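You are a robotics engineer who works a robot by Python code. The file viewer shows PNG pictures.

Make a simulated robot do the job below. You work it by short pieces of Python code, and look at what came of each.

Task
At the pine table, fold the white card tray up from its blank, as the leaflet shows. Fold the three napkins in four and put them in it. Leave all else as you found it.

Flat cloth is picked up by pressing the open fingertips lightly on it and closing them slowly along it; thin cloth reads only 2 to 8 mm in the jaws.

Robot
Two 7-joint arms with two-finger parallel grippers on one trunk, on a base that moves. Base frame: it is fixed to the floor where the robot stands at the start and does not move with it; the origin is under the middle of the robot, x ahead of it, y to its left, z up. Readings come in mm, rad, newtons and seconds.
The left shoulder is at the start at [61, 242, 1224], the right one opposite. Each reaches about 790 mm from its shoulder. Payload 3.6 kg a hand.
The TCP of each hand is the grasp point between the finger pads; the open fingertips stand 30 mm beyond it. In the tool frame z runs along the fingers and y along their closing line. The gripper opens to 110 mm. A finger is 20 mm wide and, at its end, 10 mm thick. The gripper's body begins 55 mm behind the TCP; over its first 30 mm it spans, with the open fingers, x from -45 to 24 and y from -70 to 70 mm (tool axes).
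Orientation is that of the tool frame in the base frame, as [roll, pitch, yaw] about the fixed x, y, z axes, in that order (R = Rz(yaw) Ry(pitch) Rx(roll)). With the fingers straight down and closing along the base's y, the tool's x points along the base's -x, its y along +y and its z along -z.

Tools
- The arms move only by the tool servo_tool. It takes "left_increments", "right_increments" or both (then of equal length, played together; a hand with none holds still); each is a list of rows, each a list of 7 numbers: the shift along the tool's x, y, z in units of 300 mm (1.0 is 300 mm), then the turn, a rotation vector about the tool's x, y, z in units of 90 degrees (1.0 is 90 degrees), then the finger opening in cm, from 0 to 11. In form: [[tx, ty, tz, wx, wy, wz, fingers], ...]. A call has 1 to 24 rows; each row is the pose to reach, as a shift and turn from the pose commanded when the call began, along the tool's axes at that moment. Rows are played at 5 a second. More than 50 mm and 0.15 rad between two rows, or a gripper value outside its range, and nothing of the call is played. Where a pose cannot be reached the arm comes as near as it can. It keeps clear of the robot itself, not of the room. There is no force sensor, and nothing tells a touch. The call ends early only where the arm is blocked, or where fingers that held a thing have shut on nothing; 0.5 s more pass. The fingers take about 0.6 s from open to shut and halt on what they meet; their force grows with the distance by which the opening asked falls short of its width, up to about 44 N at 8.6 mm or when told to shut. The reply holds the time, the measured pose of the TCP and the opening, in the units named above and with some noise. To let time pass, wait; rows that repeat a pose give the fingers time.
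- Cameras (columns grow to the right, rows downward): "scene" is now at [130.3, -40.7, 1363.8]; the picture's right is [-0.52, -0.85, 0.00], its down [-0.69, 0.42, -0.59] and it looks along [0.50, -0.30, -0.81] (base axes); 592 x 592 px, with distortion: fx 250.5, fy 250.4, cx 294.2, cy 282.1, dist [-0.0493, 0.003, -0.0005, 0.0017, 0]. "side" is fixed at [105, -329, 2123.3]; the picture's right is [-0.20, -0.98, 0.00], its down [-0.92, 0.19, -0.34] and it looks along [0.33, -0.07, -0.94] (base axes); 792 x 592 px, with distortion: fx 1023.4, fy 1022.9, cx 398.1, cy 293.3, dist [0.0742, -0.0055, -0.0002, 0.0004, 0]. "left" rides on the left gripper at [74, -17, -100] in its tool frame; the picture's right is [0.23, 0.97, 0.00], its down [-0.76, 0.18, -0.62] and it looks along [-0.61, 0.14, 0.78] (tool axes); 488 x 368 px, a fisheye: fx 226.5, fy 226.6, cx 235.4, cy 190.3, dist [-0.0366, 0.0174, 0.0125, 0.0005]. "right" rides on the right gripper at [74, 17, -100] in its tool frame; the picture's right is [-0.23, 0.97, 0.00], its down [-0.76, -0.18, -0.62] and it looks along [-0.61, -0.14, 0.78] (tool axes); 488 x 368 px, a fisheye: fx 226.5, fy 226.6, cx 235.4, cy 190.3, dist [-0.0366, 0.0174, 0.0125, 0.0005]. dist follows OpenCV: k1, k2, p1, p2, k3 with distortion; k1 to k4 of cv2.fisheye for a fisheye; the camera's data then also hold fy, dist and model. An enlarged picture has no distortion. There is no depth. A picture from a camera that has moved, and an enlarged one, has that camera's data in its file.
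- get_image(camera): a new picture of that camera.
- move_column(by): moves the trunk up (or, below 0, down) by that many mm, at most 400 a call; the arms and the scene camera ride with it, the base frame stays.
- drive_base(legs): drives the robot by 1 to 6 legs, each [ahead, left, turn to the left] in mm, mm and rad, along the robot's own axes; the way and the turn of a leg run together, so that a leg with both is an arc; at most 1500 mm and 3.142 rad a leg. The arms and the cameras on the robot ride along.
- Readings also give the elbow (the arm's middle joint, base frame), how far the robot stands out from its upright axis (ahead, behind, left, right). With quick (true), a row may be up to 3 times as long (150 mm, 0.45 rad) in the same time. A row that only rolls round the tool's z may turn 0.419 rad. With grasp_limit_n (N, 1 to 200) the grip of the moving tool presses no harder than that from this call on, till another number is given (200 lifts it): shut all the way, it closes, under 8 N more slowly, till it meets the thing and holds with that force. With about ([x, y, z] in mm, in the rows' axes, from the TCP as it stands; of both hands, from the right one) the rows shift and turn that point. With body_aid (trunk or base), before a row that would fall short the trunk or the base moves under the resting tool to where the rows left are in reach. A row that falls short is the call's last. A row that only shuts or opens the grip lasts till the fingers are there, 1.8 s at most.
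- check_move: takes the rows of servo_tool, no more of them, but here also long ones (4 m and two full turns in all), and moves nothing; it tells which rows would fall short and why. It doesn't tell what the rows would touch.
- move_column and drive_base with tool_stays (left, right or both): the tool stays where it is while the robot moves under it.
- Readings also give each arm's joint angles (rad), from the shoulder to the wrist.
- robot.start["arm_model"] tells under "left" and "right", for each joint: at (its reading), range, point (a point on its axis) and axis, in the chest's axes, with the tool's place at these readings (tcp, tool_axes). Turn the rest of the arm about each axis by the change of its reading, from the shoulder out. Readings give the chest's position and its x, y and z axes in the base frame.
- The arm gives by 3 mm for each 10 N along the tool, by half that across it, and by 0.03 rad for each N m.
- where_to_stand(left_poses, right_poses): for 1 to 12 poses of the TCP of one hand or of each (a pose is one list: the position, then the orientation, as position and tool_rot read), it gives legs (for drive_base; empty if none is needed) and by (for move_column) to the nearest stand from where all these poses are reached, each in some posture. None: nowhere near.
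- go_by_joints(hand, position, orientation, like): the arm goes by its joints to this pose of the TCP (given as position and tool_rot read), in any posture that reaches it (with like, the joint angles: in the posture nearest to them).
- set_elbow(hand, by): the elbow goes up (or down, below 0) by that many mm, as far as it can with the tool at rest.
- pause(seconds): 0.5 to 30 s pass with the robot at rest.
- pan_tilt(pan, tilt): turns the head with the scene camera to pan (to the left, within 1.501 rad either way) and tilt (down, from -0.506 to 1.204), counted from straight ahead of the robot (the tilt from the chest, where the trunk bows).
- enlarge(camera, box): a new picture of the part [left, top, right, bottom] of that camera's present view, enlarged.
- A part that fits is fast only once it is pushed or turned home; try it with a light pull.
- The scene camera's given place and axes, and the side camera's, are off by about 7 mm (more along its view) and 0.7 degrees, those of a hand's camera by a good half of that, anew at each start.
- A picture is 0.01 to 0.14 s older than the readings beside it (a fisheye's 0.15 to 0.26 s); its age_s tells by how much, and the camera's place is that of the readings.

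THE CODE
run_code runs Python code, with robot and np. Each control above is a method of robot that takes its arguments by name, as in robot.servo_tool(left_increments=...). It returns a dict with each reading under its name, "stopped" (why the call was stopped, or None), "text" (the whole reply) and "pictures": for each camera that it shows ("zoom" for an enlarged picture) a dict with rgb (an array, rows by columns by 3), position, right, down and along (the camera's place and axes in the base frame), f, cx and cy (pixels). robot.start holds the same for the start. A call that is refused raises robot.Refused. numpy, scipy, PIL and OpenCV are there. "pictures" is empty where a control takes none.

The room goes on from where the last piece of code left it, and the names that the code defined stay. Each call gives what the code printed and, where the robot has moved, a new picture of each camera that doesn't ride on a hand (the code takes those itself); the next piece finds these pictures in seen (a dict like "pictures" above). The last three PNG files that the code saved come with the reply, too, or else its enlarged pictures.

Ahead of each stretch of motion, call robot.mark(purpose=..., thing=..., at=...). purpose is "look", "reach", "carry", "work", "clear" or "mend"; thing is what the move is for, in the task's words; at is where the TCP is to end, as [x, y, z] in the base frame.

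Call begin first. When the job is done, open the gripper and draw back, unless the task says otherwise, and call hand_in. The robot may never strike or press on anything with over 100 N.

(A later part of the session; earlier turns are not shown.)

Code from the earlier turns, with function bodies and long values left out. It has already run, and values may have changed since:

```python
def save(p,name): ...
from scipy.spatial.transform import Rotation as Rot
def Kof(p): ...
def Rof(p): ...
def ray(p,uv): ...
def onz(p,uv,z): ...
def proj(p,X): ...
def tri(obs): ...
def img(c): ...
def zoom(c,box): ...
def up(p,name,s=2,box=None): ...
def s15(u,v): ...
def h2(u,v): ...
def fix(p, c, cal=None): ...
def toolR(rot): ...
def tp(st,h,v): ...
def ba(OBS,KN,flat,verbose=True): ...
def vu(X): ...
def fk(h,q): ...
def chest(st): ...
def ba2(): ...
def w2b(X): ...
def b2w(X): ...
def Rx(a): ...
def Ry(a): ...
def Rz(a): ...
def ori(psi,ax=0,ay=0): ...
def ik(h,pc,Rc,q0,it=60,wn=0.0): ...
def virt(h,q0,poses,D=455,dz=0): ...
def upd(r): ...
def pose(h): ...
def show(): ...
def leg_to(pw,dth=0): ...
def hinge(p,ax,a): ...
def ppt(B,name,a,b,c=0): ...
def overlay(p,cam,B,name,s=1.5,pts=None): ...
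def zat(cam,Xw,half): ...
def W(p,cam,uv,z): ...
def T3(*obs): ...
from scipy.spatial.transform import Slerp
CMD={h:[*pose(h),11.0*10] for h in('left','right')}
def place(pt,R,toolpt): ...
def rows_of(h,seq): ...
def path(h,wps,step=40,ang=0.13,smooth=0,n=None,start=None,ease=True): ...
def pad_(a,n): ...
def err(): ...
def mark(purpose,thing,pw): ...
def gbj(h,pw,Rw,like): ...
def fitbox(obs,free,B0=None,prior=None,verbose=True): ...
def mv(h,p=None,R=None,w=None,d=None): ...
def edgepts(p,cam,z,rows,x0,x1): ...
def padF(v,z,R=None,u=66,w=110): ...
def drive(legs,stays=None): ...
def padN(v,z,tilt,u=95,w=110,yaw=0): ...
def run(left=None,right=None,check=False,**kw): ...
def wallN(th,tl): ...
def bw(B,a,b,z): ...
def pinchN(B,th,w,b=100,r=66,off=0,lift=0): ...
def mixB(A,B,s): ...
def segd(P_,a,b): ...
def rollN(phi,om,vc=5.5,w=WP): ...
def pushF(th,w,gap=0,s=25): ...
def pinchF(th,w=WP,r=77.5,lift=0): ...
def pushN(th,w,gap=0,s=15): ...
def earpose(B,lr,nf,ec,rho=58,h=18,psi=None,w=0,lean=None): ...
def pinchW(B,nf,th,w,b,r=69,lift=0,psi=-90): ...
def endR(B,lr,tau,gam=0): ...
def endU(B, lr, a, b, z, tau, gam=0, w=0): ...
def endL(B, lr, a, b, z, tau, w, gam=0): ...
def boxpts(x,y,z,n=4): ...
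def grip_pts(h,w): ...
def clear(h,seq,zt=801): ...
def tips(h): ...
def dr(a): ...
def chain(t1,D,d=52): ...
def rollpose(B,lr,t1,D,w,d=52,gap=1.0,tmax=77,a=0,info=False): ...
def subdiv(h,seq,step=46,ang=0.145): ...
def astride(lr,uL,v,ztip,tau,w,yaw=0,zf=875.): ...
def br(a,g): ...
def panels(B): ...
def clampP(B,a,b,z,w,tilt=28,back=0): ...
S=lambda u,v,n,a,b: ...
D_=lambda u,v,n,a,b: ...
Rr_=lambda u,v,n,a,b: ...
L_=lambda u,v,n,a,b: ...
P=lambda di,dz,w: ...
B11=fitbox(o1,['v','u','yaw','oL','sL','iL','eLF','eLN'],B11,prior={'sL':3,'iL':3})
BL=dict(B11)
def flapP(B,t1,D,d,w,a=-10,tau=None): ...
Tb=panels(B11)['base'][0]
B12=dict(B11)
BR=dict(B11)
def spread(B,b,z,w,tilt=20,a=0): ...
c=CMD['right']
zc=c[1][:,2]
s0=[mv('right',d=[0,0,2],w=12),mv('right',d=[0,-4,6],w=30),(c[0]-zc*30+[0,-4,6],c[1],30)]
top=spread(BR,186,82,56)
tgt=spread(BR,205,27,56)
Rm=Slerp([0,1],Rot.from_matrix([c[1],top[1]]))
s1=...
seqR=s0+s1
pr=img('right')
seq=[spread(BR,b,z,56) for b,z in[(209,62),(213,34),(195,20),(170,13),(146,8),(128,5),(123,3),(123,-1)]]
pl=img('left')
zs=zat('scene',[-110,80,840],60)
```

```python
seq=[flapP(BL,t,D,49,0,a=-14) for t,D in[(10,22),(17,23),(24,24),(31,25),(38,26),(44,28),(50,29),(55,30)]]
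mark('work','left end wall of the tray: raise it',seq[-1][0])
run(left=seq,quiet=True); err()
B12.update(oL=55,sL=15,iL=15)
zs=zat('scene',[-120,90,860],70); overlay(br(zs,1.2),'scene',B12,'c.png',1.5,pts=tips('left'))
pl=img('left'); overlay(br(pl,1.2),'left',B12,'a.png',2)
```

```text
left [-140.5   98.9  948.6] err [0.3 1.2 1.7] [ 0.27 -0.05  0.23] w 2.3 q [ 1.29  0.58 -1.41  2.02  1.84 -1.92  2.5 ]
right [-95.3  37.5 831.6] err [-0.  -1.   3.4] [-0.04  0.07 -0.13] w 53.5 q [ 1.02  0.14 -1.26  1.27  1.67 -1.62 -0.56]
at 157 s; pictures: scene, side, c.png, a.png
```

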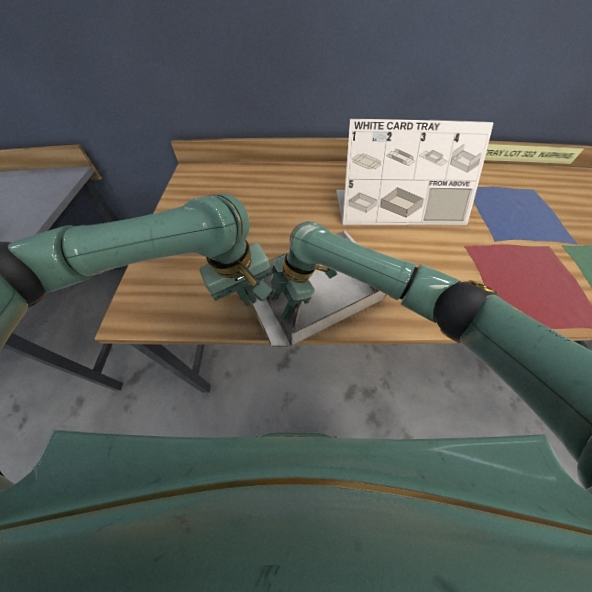

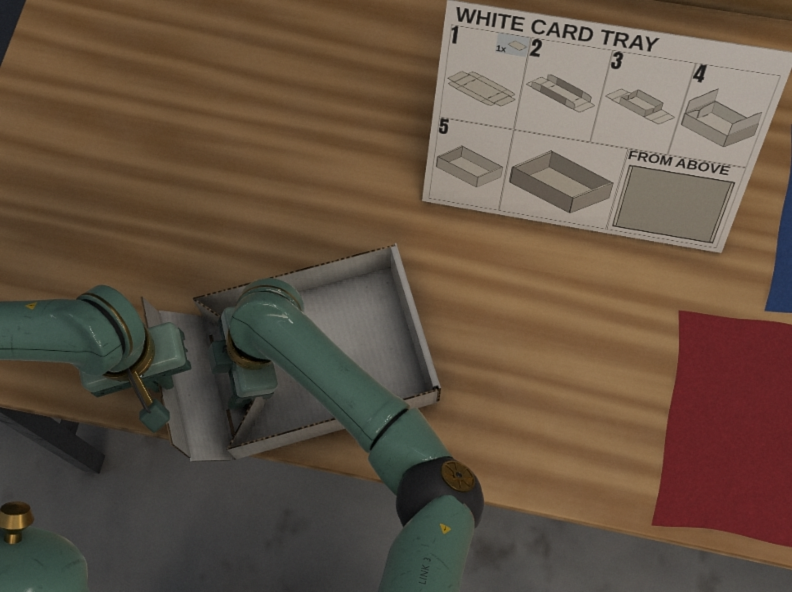

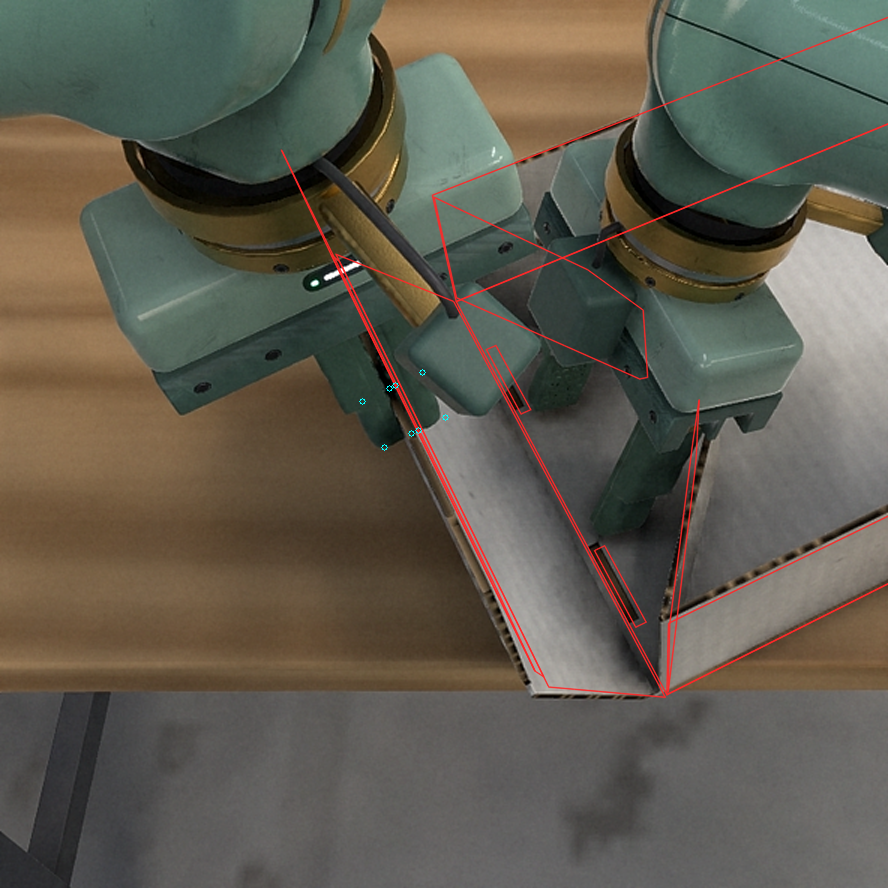

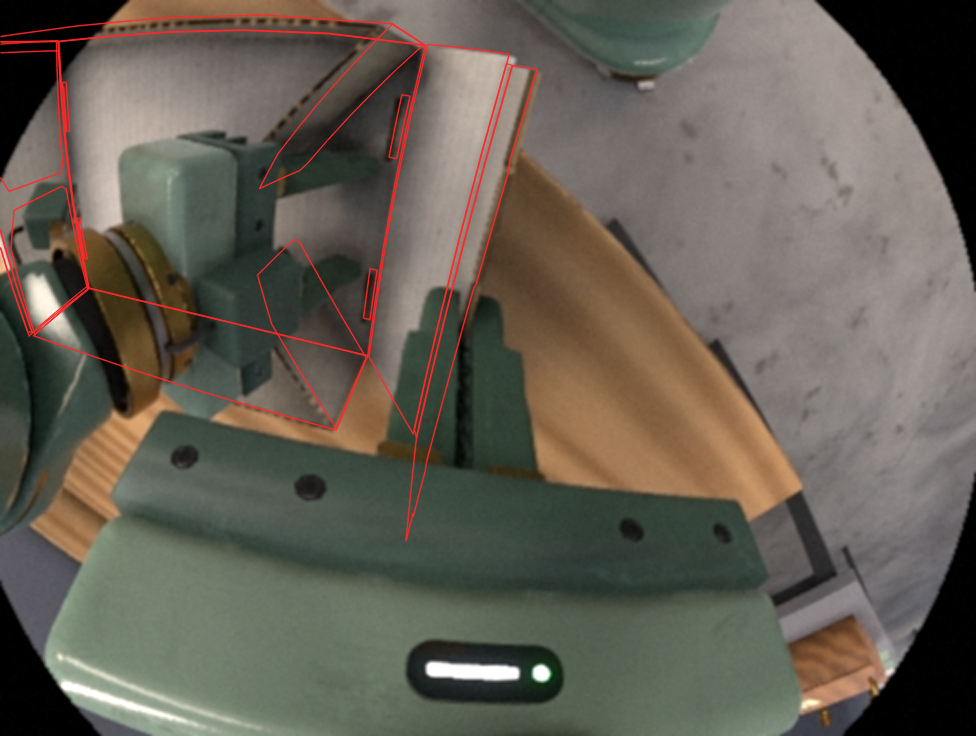

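```python
seq=[spread(BR,b,z,54) for b,z in[(120,8),(111,34),(101,62),(86,76),(56,70),(30,44),(17,16),(15,4),(15,-1.5)]]
mark('work','the tray: hold it down by its floor',seq[-1][0])
run(right=seq,quiet=True); err()
B12.update(eLF=87,eLN=87,oL=53,sL=16,iL=16)
zs=zat('scene',[-100,50,860],70); overlay(br(zs,1.2),'scene',B12,'c.png',1.5,pts=tips('right'))
pl=img('left'); overlay(br(pl,1.2),'left',B12,'a.png',2)
pr=img('right'); overlay(br(pr,1.2),'right',B12,'b.png',2)
```

```text
left [-140.8   95.7  945.3] err [ 0.1 -2.  -1.6] [-0.67 -0.48 -0.11] w 2.6 q [ 1.27  0.58 -1.4   2.03  1.81 -1.91  2.48]
right [-45.5 -55.8 832.5] err [-0.6  1.3  4.8] [0.36 0.41 0.31] w 53.5 q [ 1.03  0.29 -1.17  1.19  1.78 -1.68 -0.79]
at 159 s; pictures: scene, side, c.png, a.png, b.png
```

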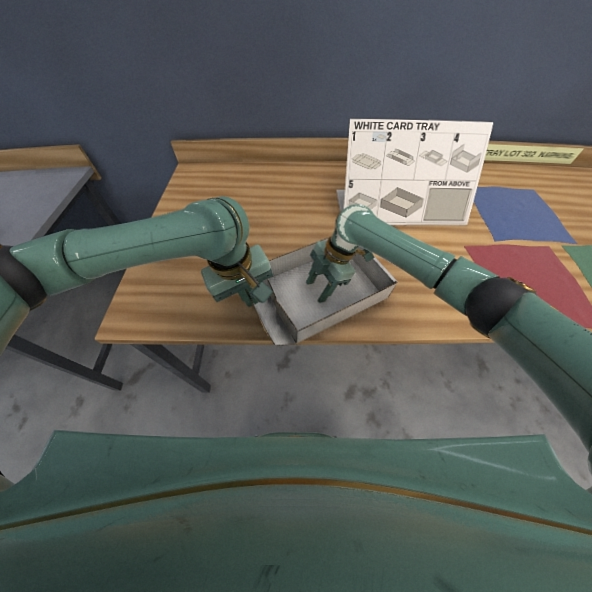

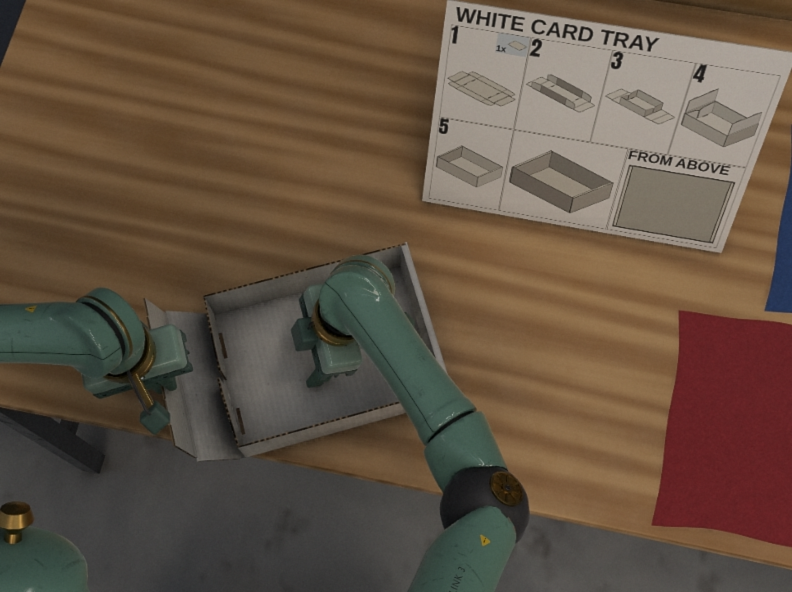

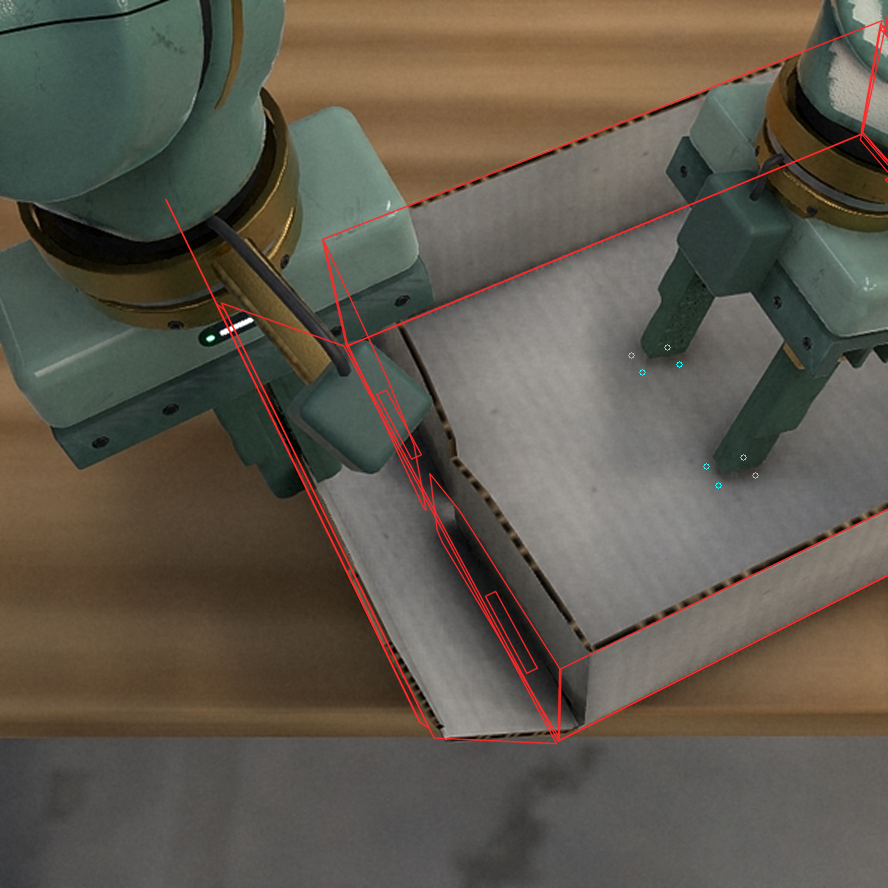

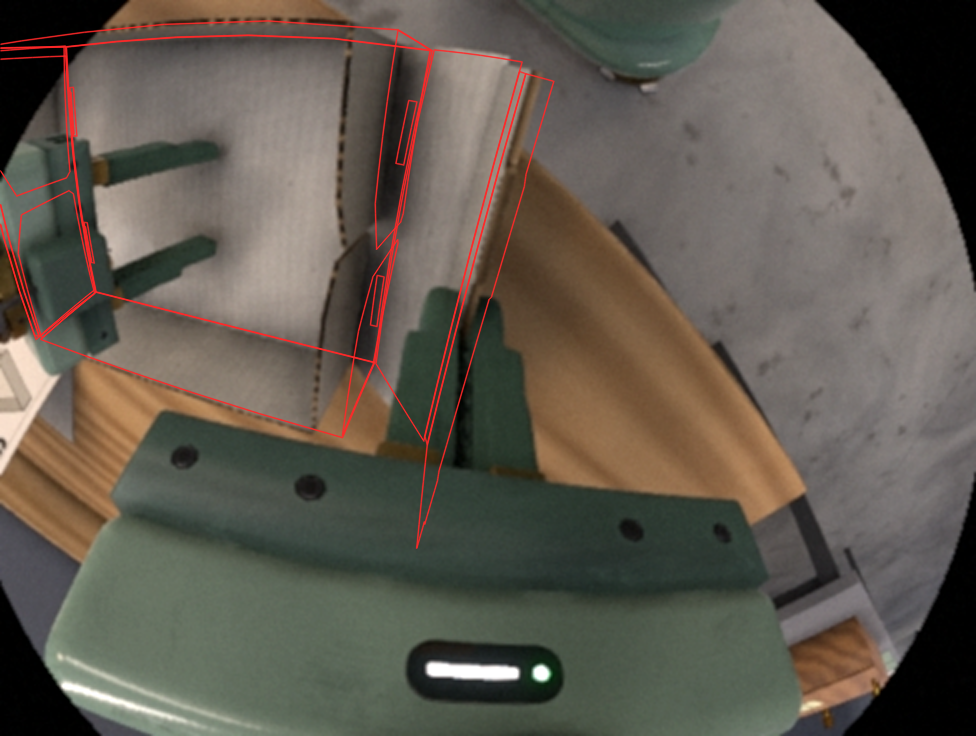

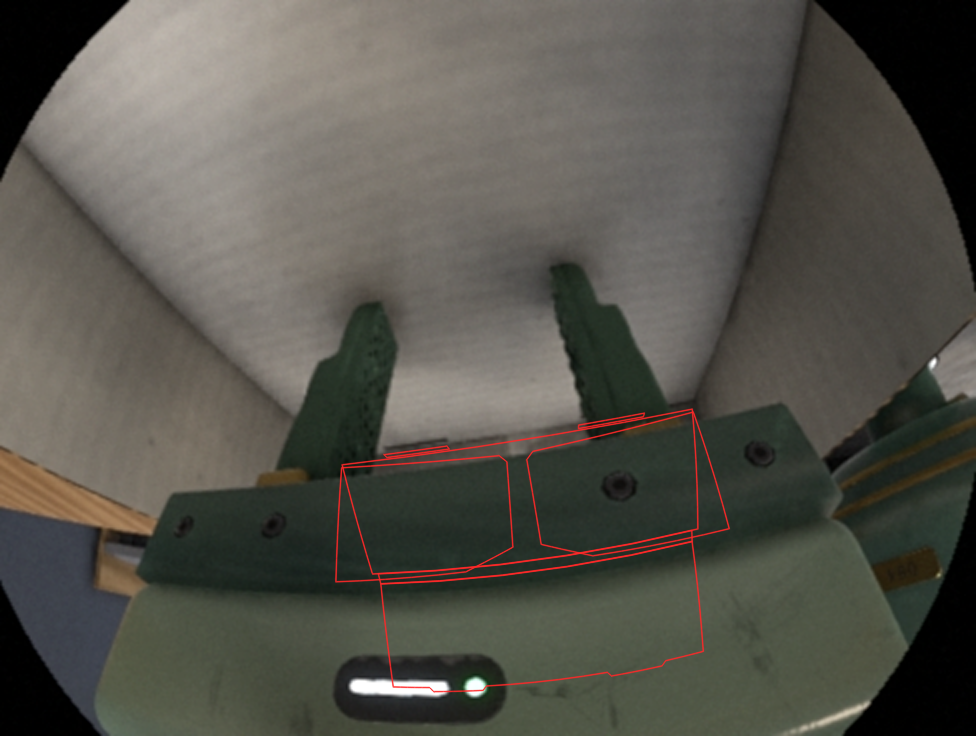

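```python
zd=zat('side',[-60,20,840],150); up(br(zd,1.5),'b.png',1.5)
```

```text
at 159 s; pictures: b.png
```

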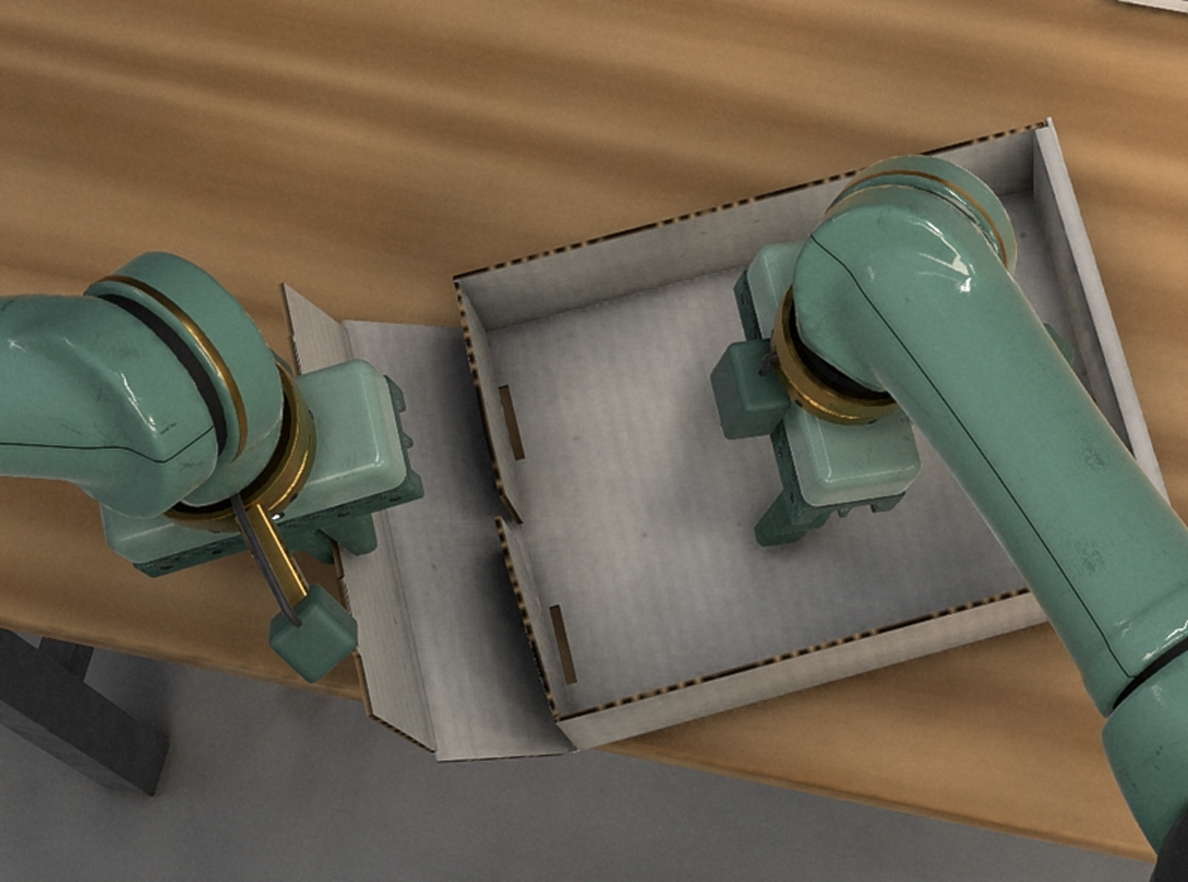

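```python
o1=[D_(459,280,'wF',174,135.5),D_(1046,127,'wF',174,-135.5),D_(561,716,'wN',-174,135.5),D_(499,387,'base',72.4,133.8),D_(525,458,'base',35.7,129.3),D_(550,607,'base',-35.7,133.8),D_(577,682,'base',-72.4,129.3),D_(343,321,'oL',102.6,211.8),D_(439,759,'oL',-102.6,211.8),D_(286,284,'iL',95.4,288.8),D_(373,712,'iL',-95.4,288.8),
S(591,646,'wN',-174,135.5),S(446,735,'oL',-102.6,211.8),L_(346,25,'wN',-174,135.5),L_(507,56,'oL',-102.6,211.8),L_(314,428,'wF',174,135.5)]
B13=dict(B12); B13.update(pit=0.3,v=-35,u=-73)
B13=fitbox(o1,['v','u','yaw','pit','oL','sL','iL'],B13,prior={'sL':3,'iL':3})
T=panels(B13)['iL'][0]; p,R=pose('left'); print(((p+R@[0,0,30]-T[:3,3])@T[:3,:3]).round(1), (R[:,2]@T[:3,:3]).round(3))
```

```text
{'v': -35.32, 'u': -76.16, 'yaw': 27.48, 'pit': 0.83, 'oL': 44.15, 'sL': 19.82, 'iL': 20.16} res [-1.8 -6.6  0.5 -4.1 -2.5  3.6  1.5  0.3  1.7  0.3  0.7  0.5  1.   0.5  0.5 -0.6 -2.5  0.8 -0.5 -2.3 -0.6 -0.6  4.7  1.6  2.2  0.4  6.1 -1.7  0.9  0.5  0.6
  2.9  1.3  1.4]
[-14.8 269.9  -0.9] [ 0.008 -1.     0.014]
at 159 s; pictures: none, as the robot has not moved
```

```python
BL=dict(B13); BL['z']=802.0
def vtip(B,b,z,w,a=0,tau=0):   # middle of the inner fingertip
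    R=endR(B,'L',tau); return (place(bw(B,a,b,B['z']+z),R,[0,-(w/2+5),30]),R,w)
def vroll(B,t1,D,w=None,gap=1,d=50,a=0,tau=0):
    P0,P1,P2,_=chain(t1,D,d); ph=t1+D; U=P2+d*dr(ph)+(1.0+4.3*abs(np.sin(np.radians(ph))))*dr(ph-90)
    if w is None: w=138.5+gap-(U[0]+5)
    return vtip(B,U[0],U[1],w,a,tau)
s1=[flapP(BL,t,D,51,0,a=-14.8) for t,D in[(52,34),(62,26),(73,18),(83,12)]]
for t,D in[(47,19),(60,21),(75,23),(88,25)]: print(t,D,chain(t,D,70)[3].round(),chain(t,D,50)[3].round())
mark('work','left end wall of the tray: raise it upright',s1[-1][0])
run(left=s1,quiet=True); err()
B14=dict(B13); B14.update(pit=0,oL=83,sL=6,iL=6,eLN=89,eLF=89)
zd=zat('side',[-90,50,860],110); overlay(br(zd,1.5),'side',B14,'b.png',1.5)
zs=zat('scene',[-100,50,860],70); overlay(br(zs,1.2),'scene',B14,'c.png',1.5,pts=tips('left'))
```

```text
47 19 [221. 123.] [213. 105.]
60 21 [189. 139.] [186. 119.]
75 23 [148. 148.] [151. 128.]
88 25 [112. 145.] [120. 127.]
left [-113.5   41.   962.9] err [-0.7  0.3  0.2] [0.3  0.09 0.13] w 2.3 q [ 1.45  0.29 -1.52  1.7   2.07 -2.06  2.57]
right [-45.2 -57.2 831.4] err [-0.3 -0.1  3.7] [0.13 0.35 0.45] w 53.1 q [ 1.03  0.29 -1.17  1.19  1.78 -1.68 -0.79]
at 161 s; pictures: scene, side, b.png, c.png
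```

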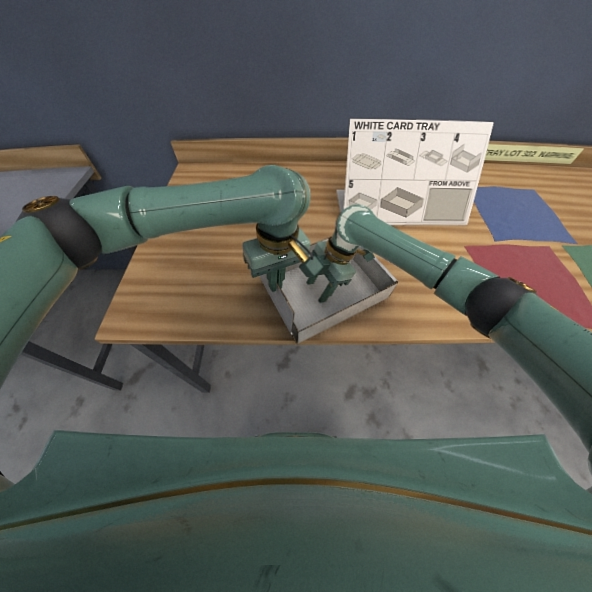

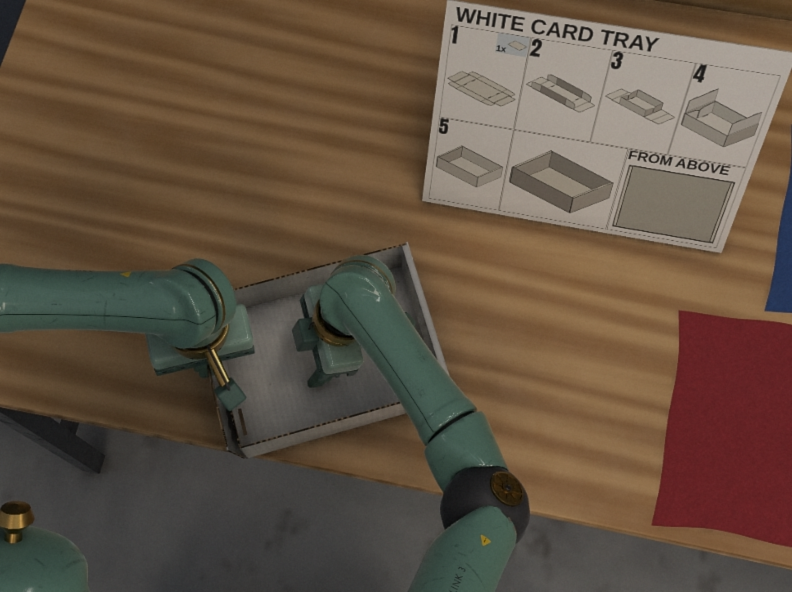

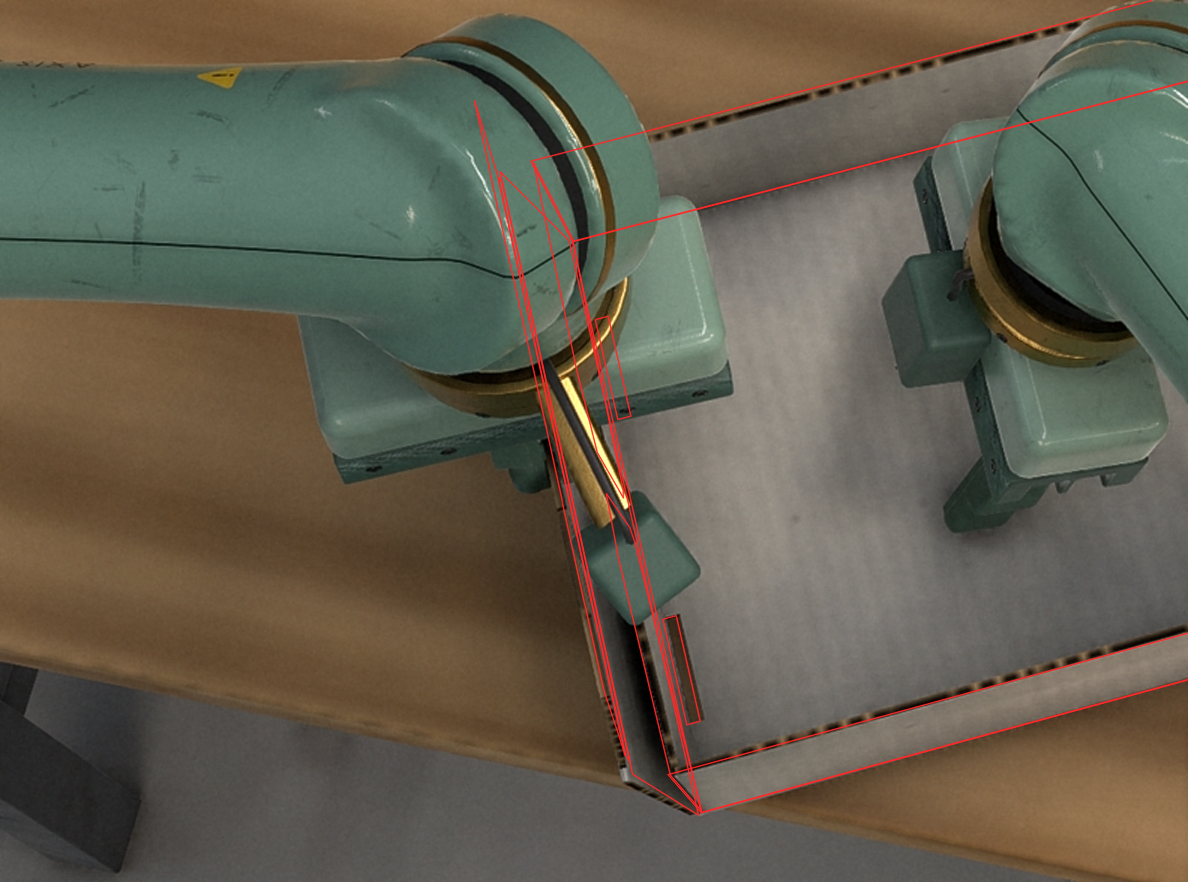

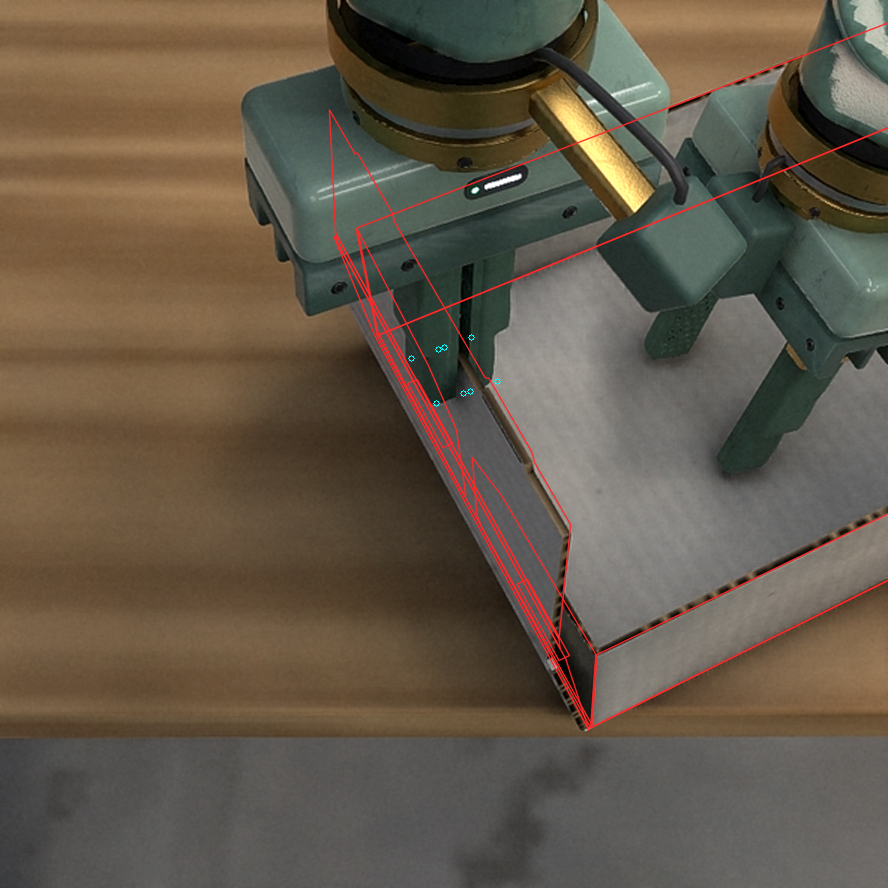

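```python
def vmid(B,b,z,w,a=0,tau=0):
    R=endR(B,'L',tau); return (place(bw(B,a,b,B['z']+z),R,[0,0,30]),R,w)
s2=[vmid(BL,146,130,16,-14,-2),vmid(BL,172,129,22,-12,3),vmid(BL,206,131,22,-8,6),vmid(BL,243,135,12,-4,8),vmid(BL,262,120,4,0,8),
    vtip(BL,250,103,4,0,8),vtip(BL,226,106,12,0,8),vtip(BL,196,119,26,0,8),vtip(BL,160,128,40,0,8)]
s3=[vroll(BL,88,25,50,tau=8),vroll(BL,89.5,40,56,tau=7),vroll(BL,89.5,55,56,tau=6),vroll(BL,89.5,68,56,tau=4),vroll(BL,89.5,80,None,7,tau=2)]
s4=[vroll(BL,89.5,D,None,g) for D,g in[(92,6),(104,4),(116,2),(128,1),(140,1),(150,1)]]
print([round(s[2]) for s in s3+s4])
run(left=subdiv('left',s2+s3+s4),check=True)
```

```text
[50, 56, 56, 56, 56, 57, 54, 50, 45, 39, 33]
20 rows: every row is in reach
at 161 s; pictures: scene, side
```

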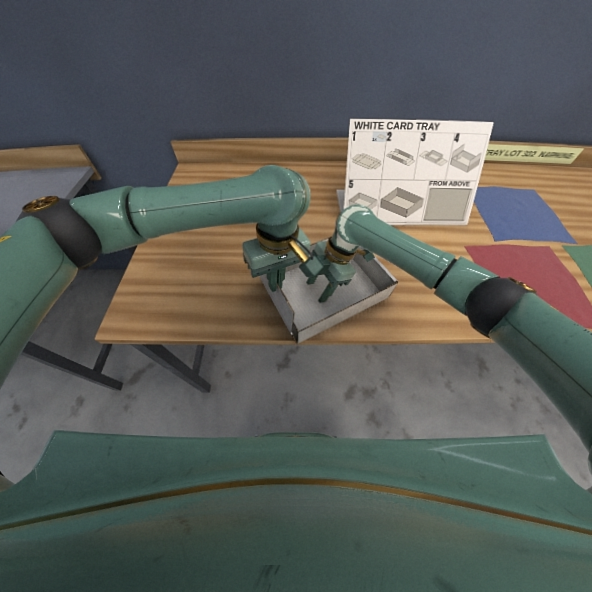

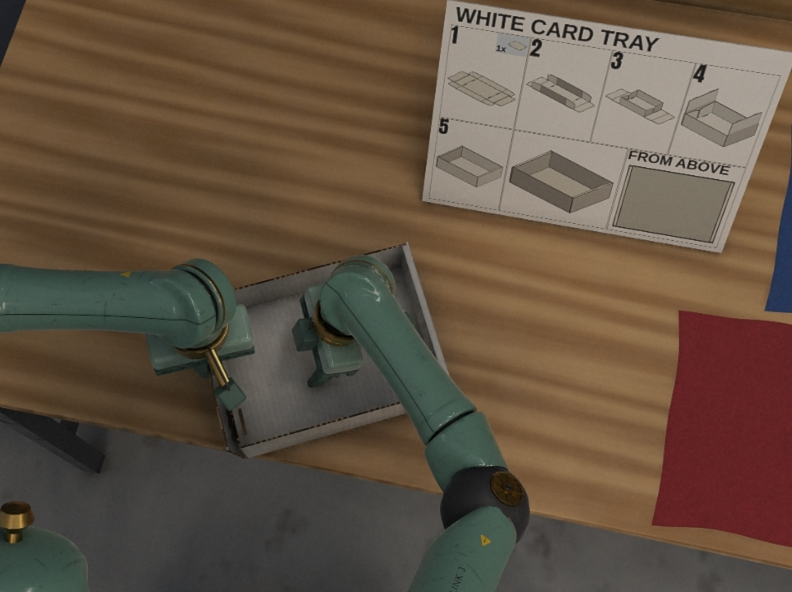

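```python
mark('reach','outside of the left end flap',s2[4][0])
run(left=subdiv('left',s2[:5]),right=[mv('right',d=[0,0,-1.5])],quiet=True); err()
B14.update(oL=43,sL=8.5,iL=8.5,eLN=87,eLF=87)
zs=zat('scene',[-120,100,860],70); overlay(br(zs,1.2),'scene',B14,'c.png',1.5,pts=tips('left'))
pl=img('left'); overlay(br(pl,1.2),'left',B14,'a.png',2)
```

```text
left [-159.6  159.7  952.6] err [-1.4 -0.3  0.9] [ 0.29 -0.3  -0.21] w 4.6 q [ 1.21  0.83 -1.32  2.19  1.8  -1.86  2.37]
right [-45.2 -57.2 831.3] err [-0.3 -0.1  5.1] [0.06 0.37 0.47] w 53.1 q [ 1.04  0.29 -1.17  1.19  1.78 -1.68 -0.79]
at 162 s; pictures: scene, side, c.png, a.png
```

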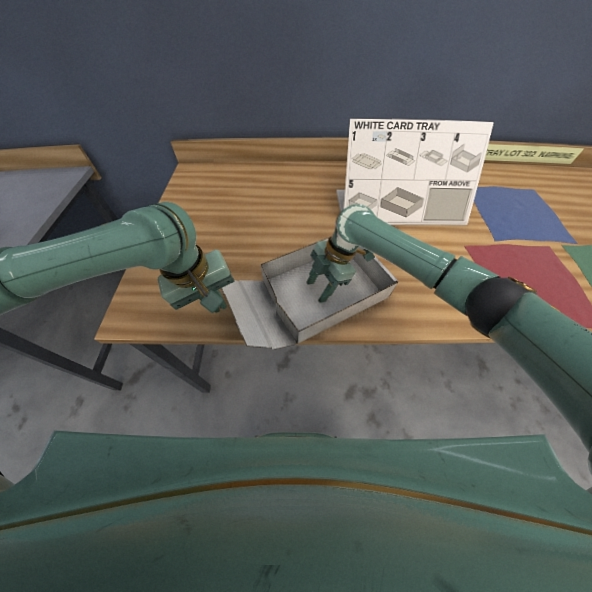

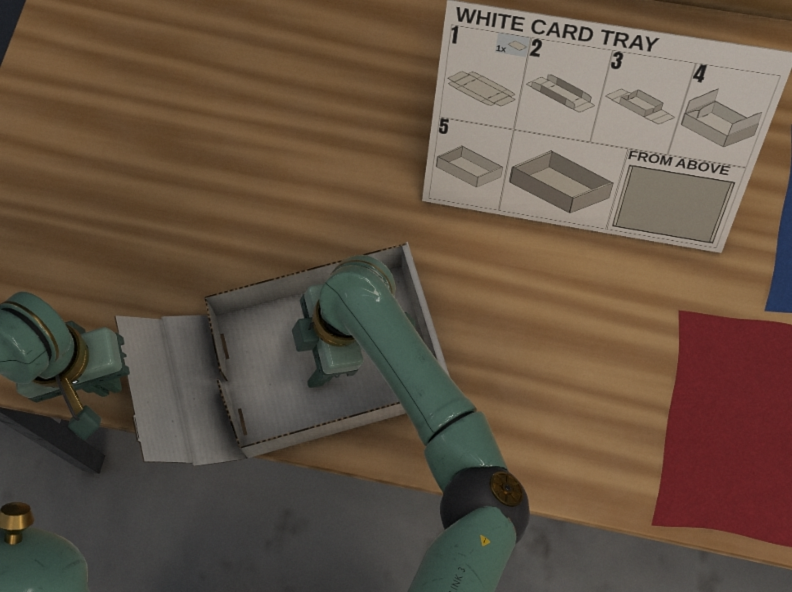

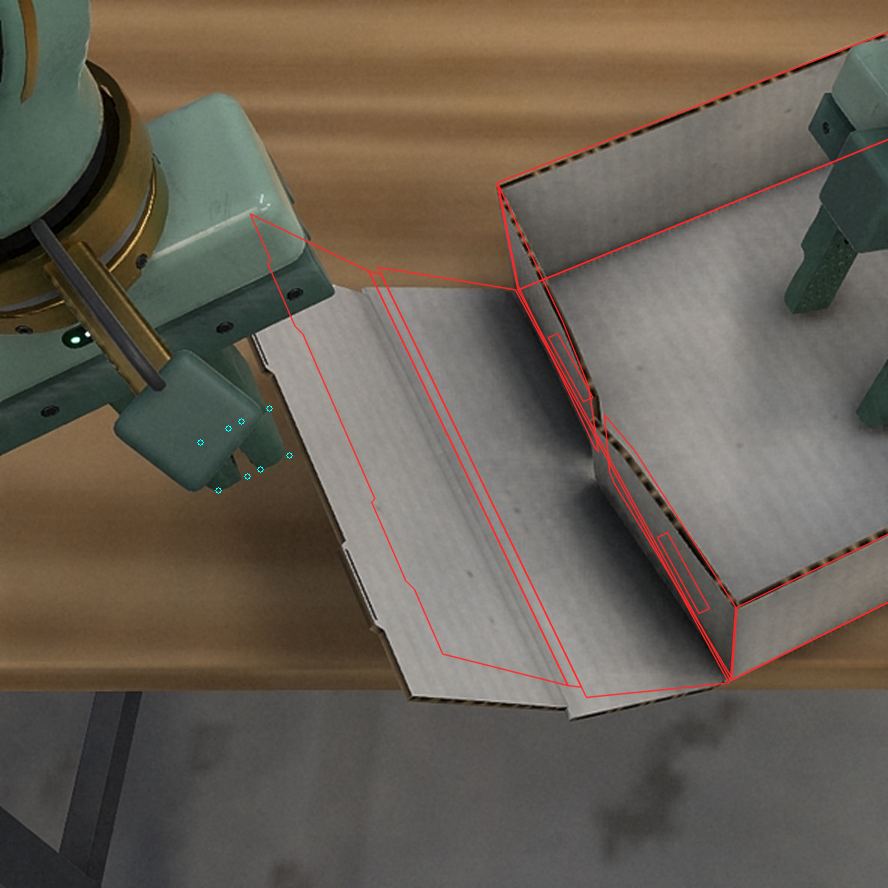

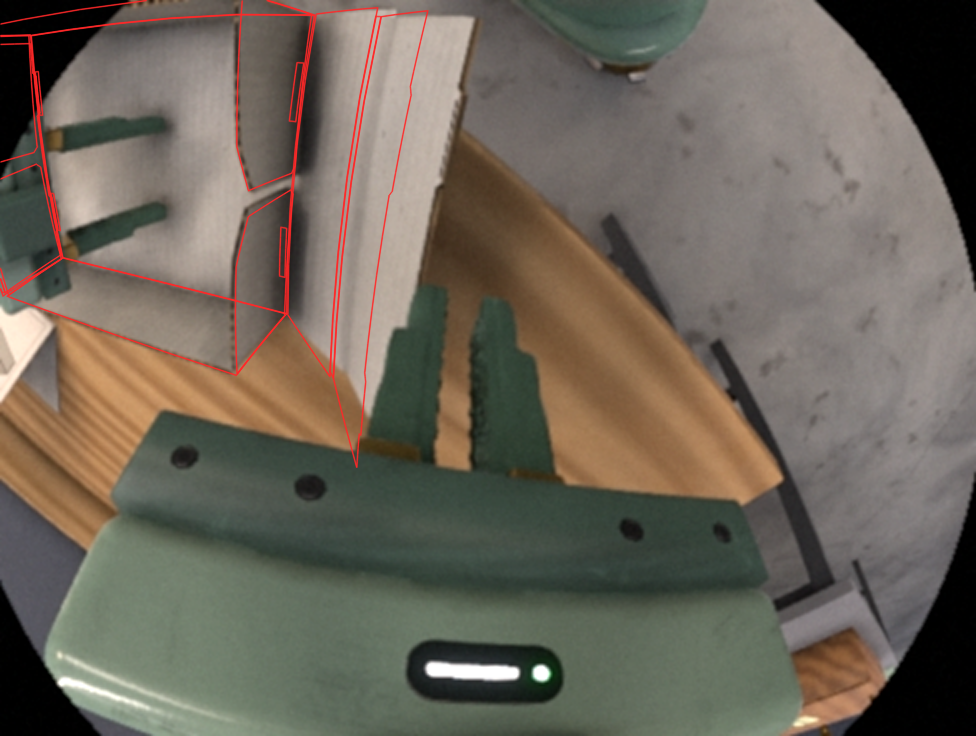

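```python
o1=[S(411,695,'iL',-95.4,288.8),S(571,716,'oL',-102.6,211.8),S(364,289,'oL',102.6,211.8),L_(474,15,'iL',-95.4,288.8)]
B15=fitbox(o1,['oL','sL','iL'],B14,prior={'sL':2,'iL':2})
T=panels(B15)['base'][0]; tp=(ppt(B15,'iL',0,288.8)-T[:3,3])@T[:3,:3]; print(tp.round(1))
D0=B15['sL']+B15['iL']
def arc(t,D,w,tau=10,dn=18):
    e=chain(t,D,70)[3]; return vtip(BL,e[0]+6.5-dn*np.tan(np.radians(tau)),e[1]-dn,w,0,tau)
e0=chain(B15['oL'],D0,70)[3]; print(e0)
s2=[vtip(BL,e0[0]+18,e0[1]+8,4,0,10),vtip(BL,e0[0]+13,e0[1]-17,4,0,12),arc(B15['oL']+3,D0+1,8,12),arc(42,D0+3,14,12),arc(52,D0+5,22,11)]
mark('work','left end wall of the tray: roll it over the ears',s2[-1][0])
run(left=subdiv('left',s2),quiet=True); err()
B15.update(oL=52,sL=(D0+5)/2,iL=(D0+5)/2)
zs=zat('scene',[-120,100,860],70); overlay(br(zs,1.2),'scene',B15,'c.png',1.5,pts=tips('left'))
pl=img('left'); overlay(br(pl,1.2),'left',B15,'a.png',2)
```

```text
{'oL': 33.85, 'sL': 10.73, 'iL': 10.83} res [-1.1 -4.5 -1.9  0.4  0.1 -1.4  1.8  4.5  1.1  1.2]
[ -0.  243.8 104.5]
[244.726 102.565]
left [-140.5  122.8  944. ] err [-1.2 -1.   1. ] [ 0.17  0.09 -0.33] w 22.1 q [ 1.19  0.71 -1.32  2.1   1.74 -1.81  2.35]
right [-45.2 -57.2 831.3] err [-0.3 -0.1  5.1] [0.06 0.37 0.47] w 53.1 q [ 1.04  0.29 -1.17  1.19  1.78 -1.68 -0.79]
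at 164 s; pictures: scene, side, c.png, a.png
```

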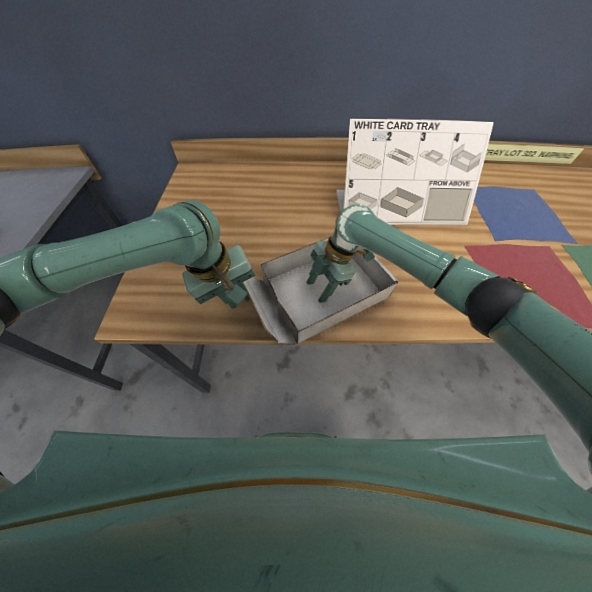

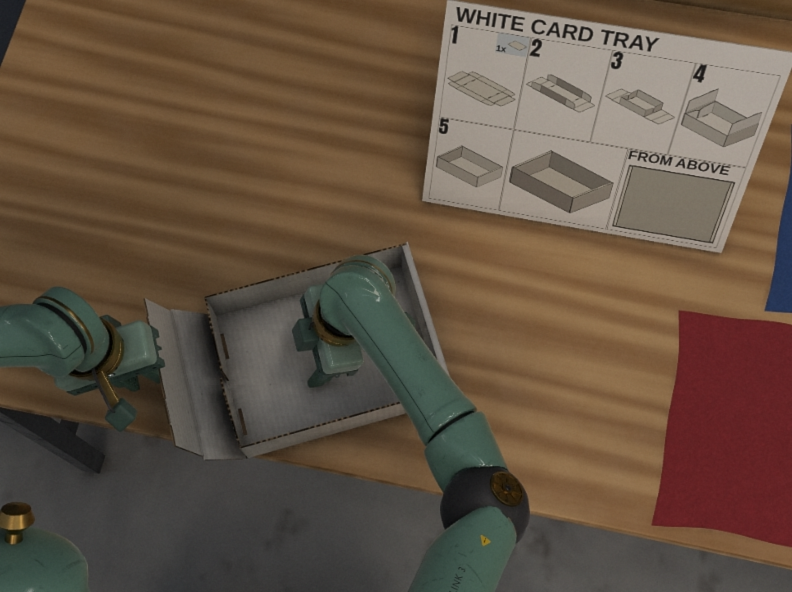

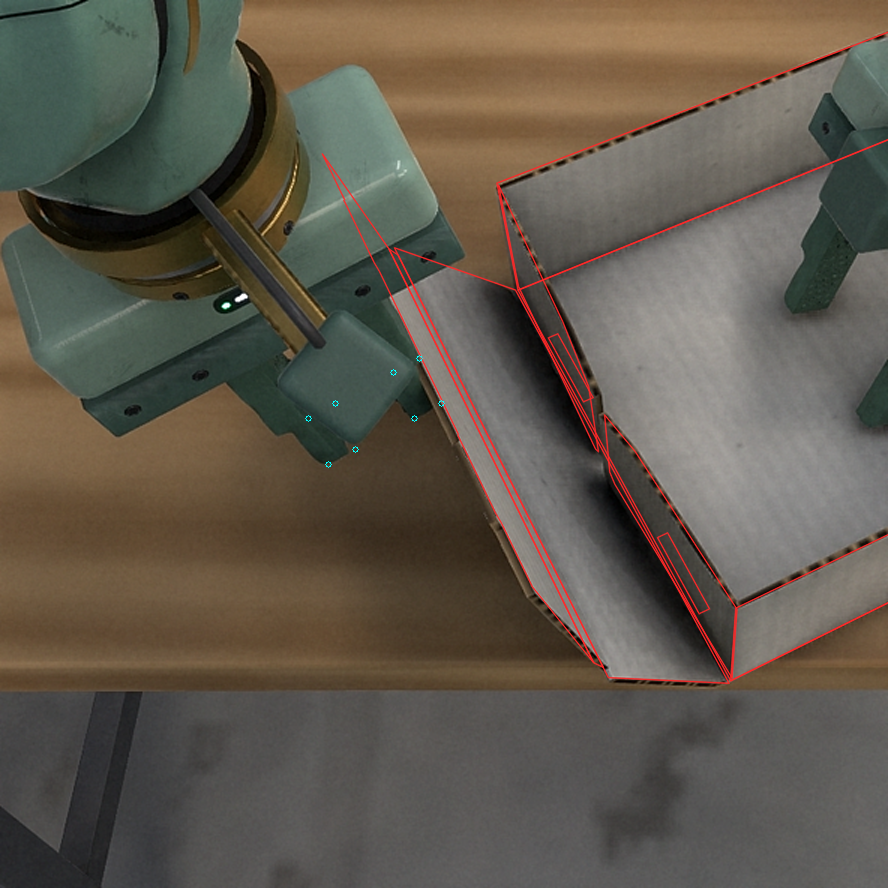

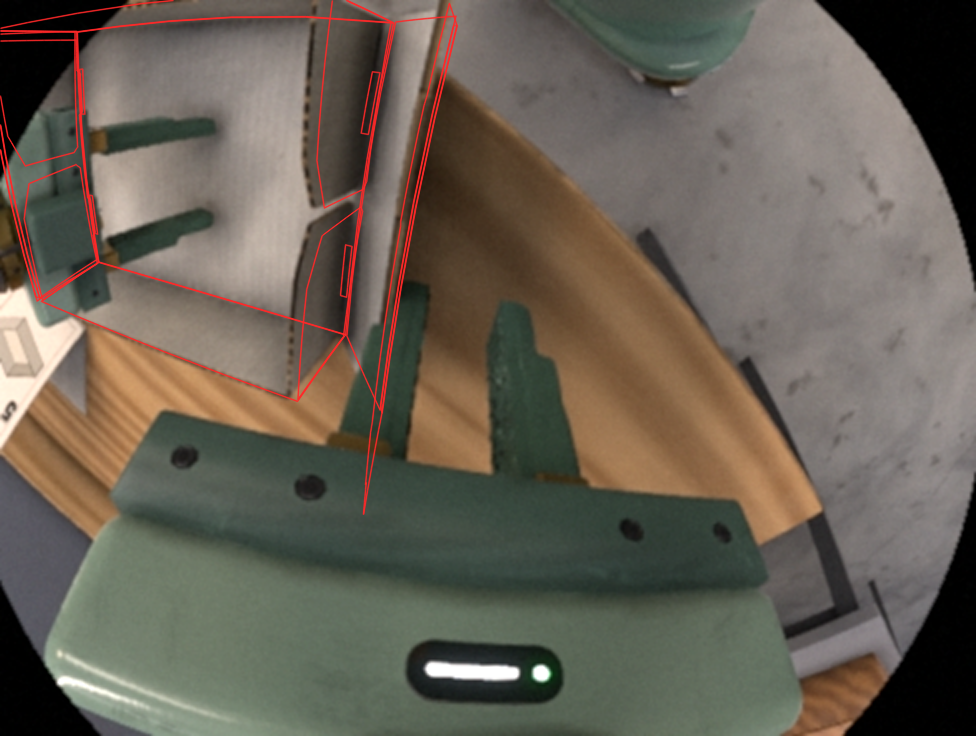

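```python
s3=[arc(63,28,32,10),vroll(BL,75,29,42,tau=9),vroll(BL,86,31,50,tau=8),vroll(BL,89.5,43,56,tau=7),vroll(BL,89.5,56,56,tau=6),vroll(BL,89.5,68,56,tau=4),vroll(BL,89.5,80,None,7,tau=2)]
mark('work','left end wall of the tray: roll it over the ears',s3[-1][0])
run(left=subdiv('left',s3),quiet=True); err()
B15.update(oL=89.5,sL=40,iL=40,eLN=90,eLF=90)
zs=zat('scene',[-100,30,860],55); overlay(br(zs,1.2),'scene',B15,'c.png',1.5,pts=tips('left'))
pl=img('left'); overlay(br(pl,1.2),'left',B15,'a.png',2)
zd=zat('side',[-110,20,860],90); overlay(br(zd,1.5),'side',B15,'b.png',1.5,pts=tips('left'))
```

```text
left [-91.3  28.  922.5] err [-1.3 -1.1  1.8] [ 0.3  -0.17 -0.04] w 55.4 q [ 1.29  0.29 -1.43  1.63  1.81 -1.94  2.41]
right [-45.2 -57.2 831.3] err [-0.3 -0.1  5.1] [0.06 0.37 0.47] w 53.1 q [ 1.04  0.29 -1.17  1.19  1.78 -1.68 -0.79]
at 166 s; pictures: scene, side, c.png, a.png, b.png
```

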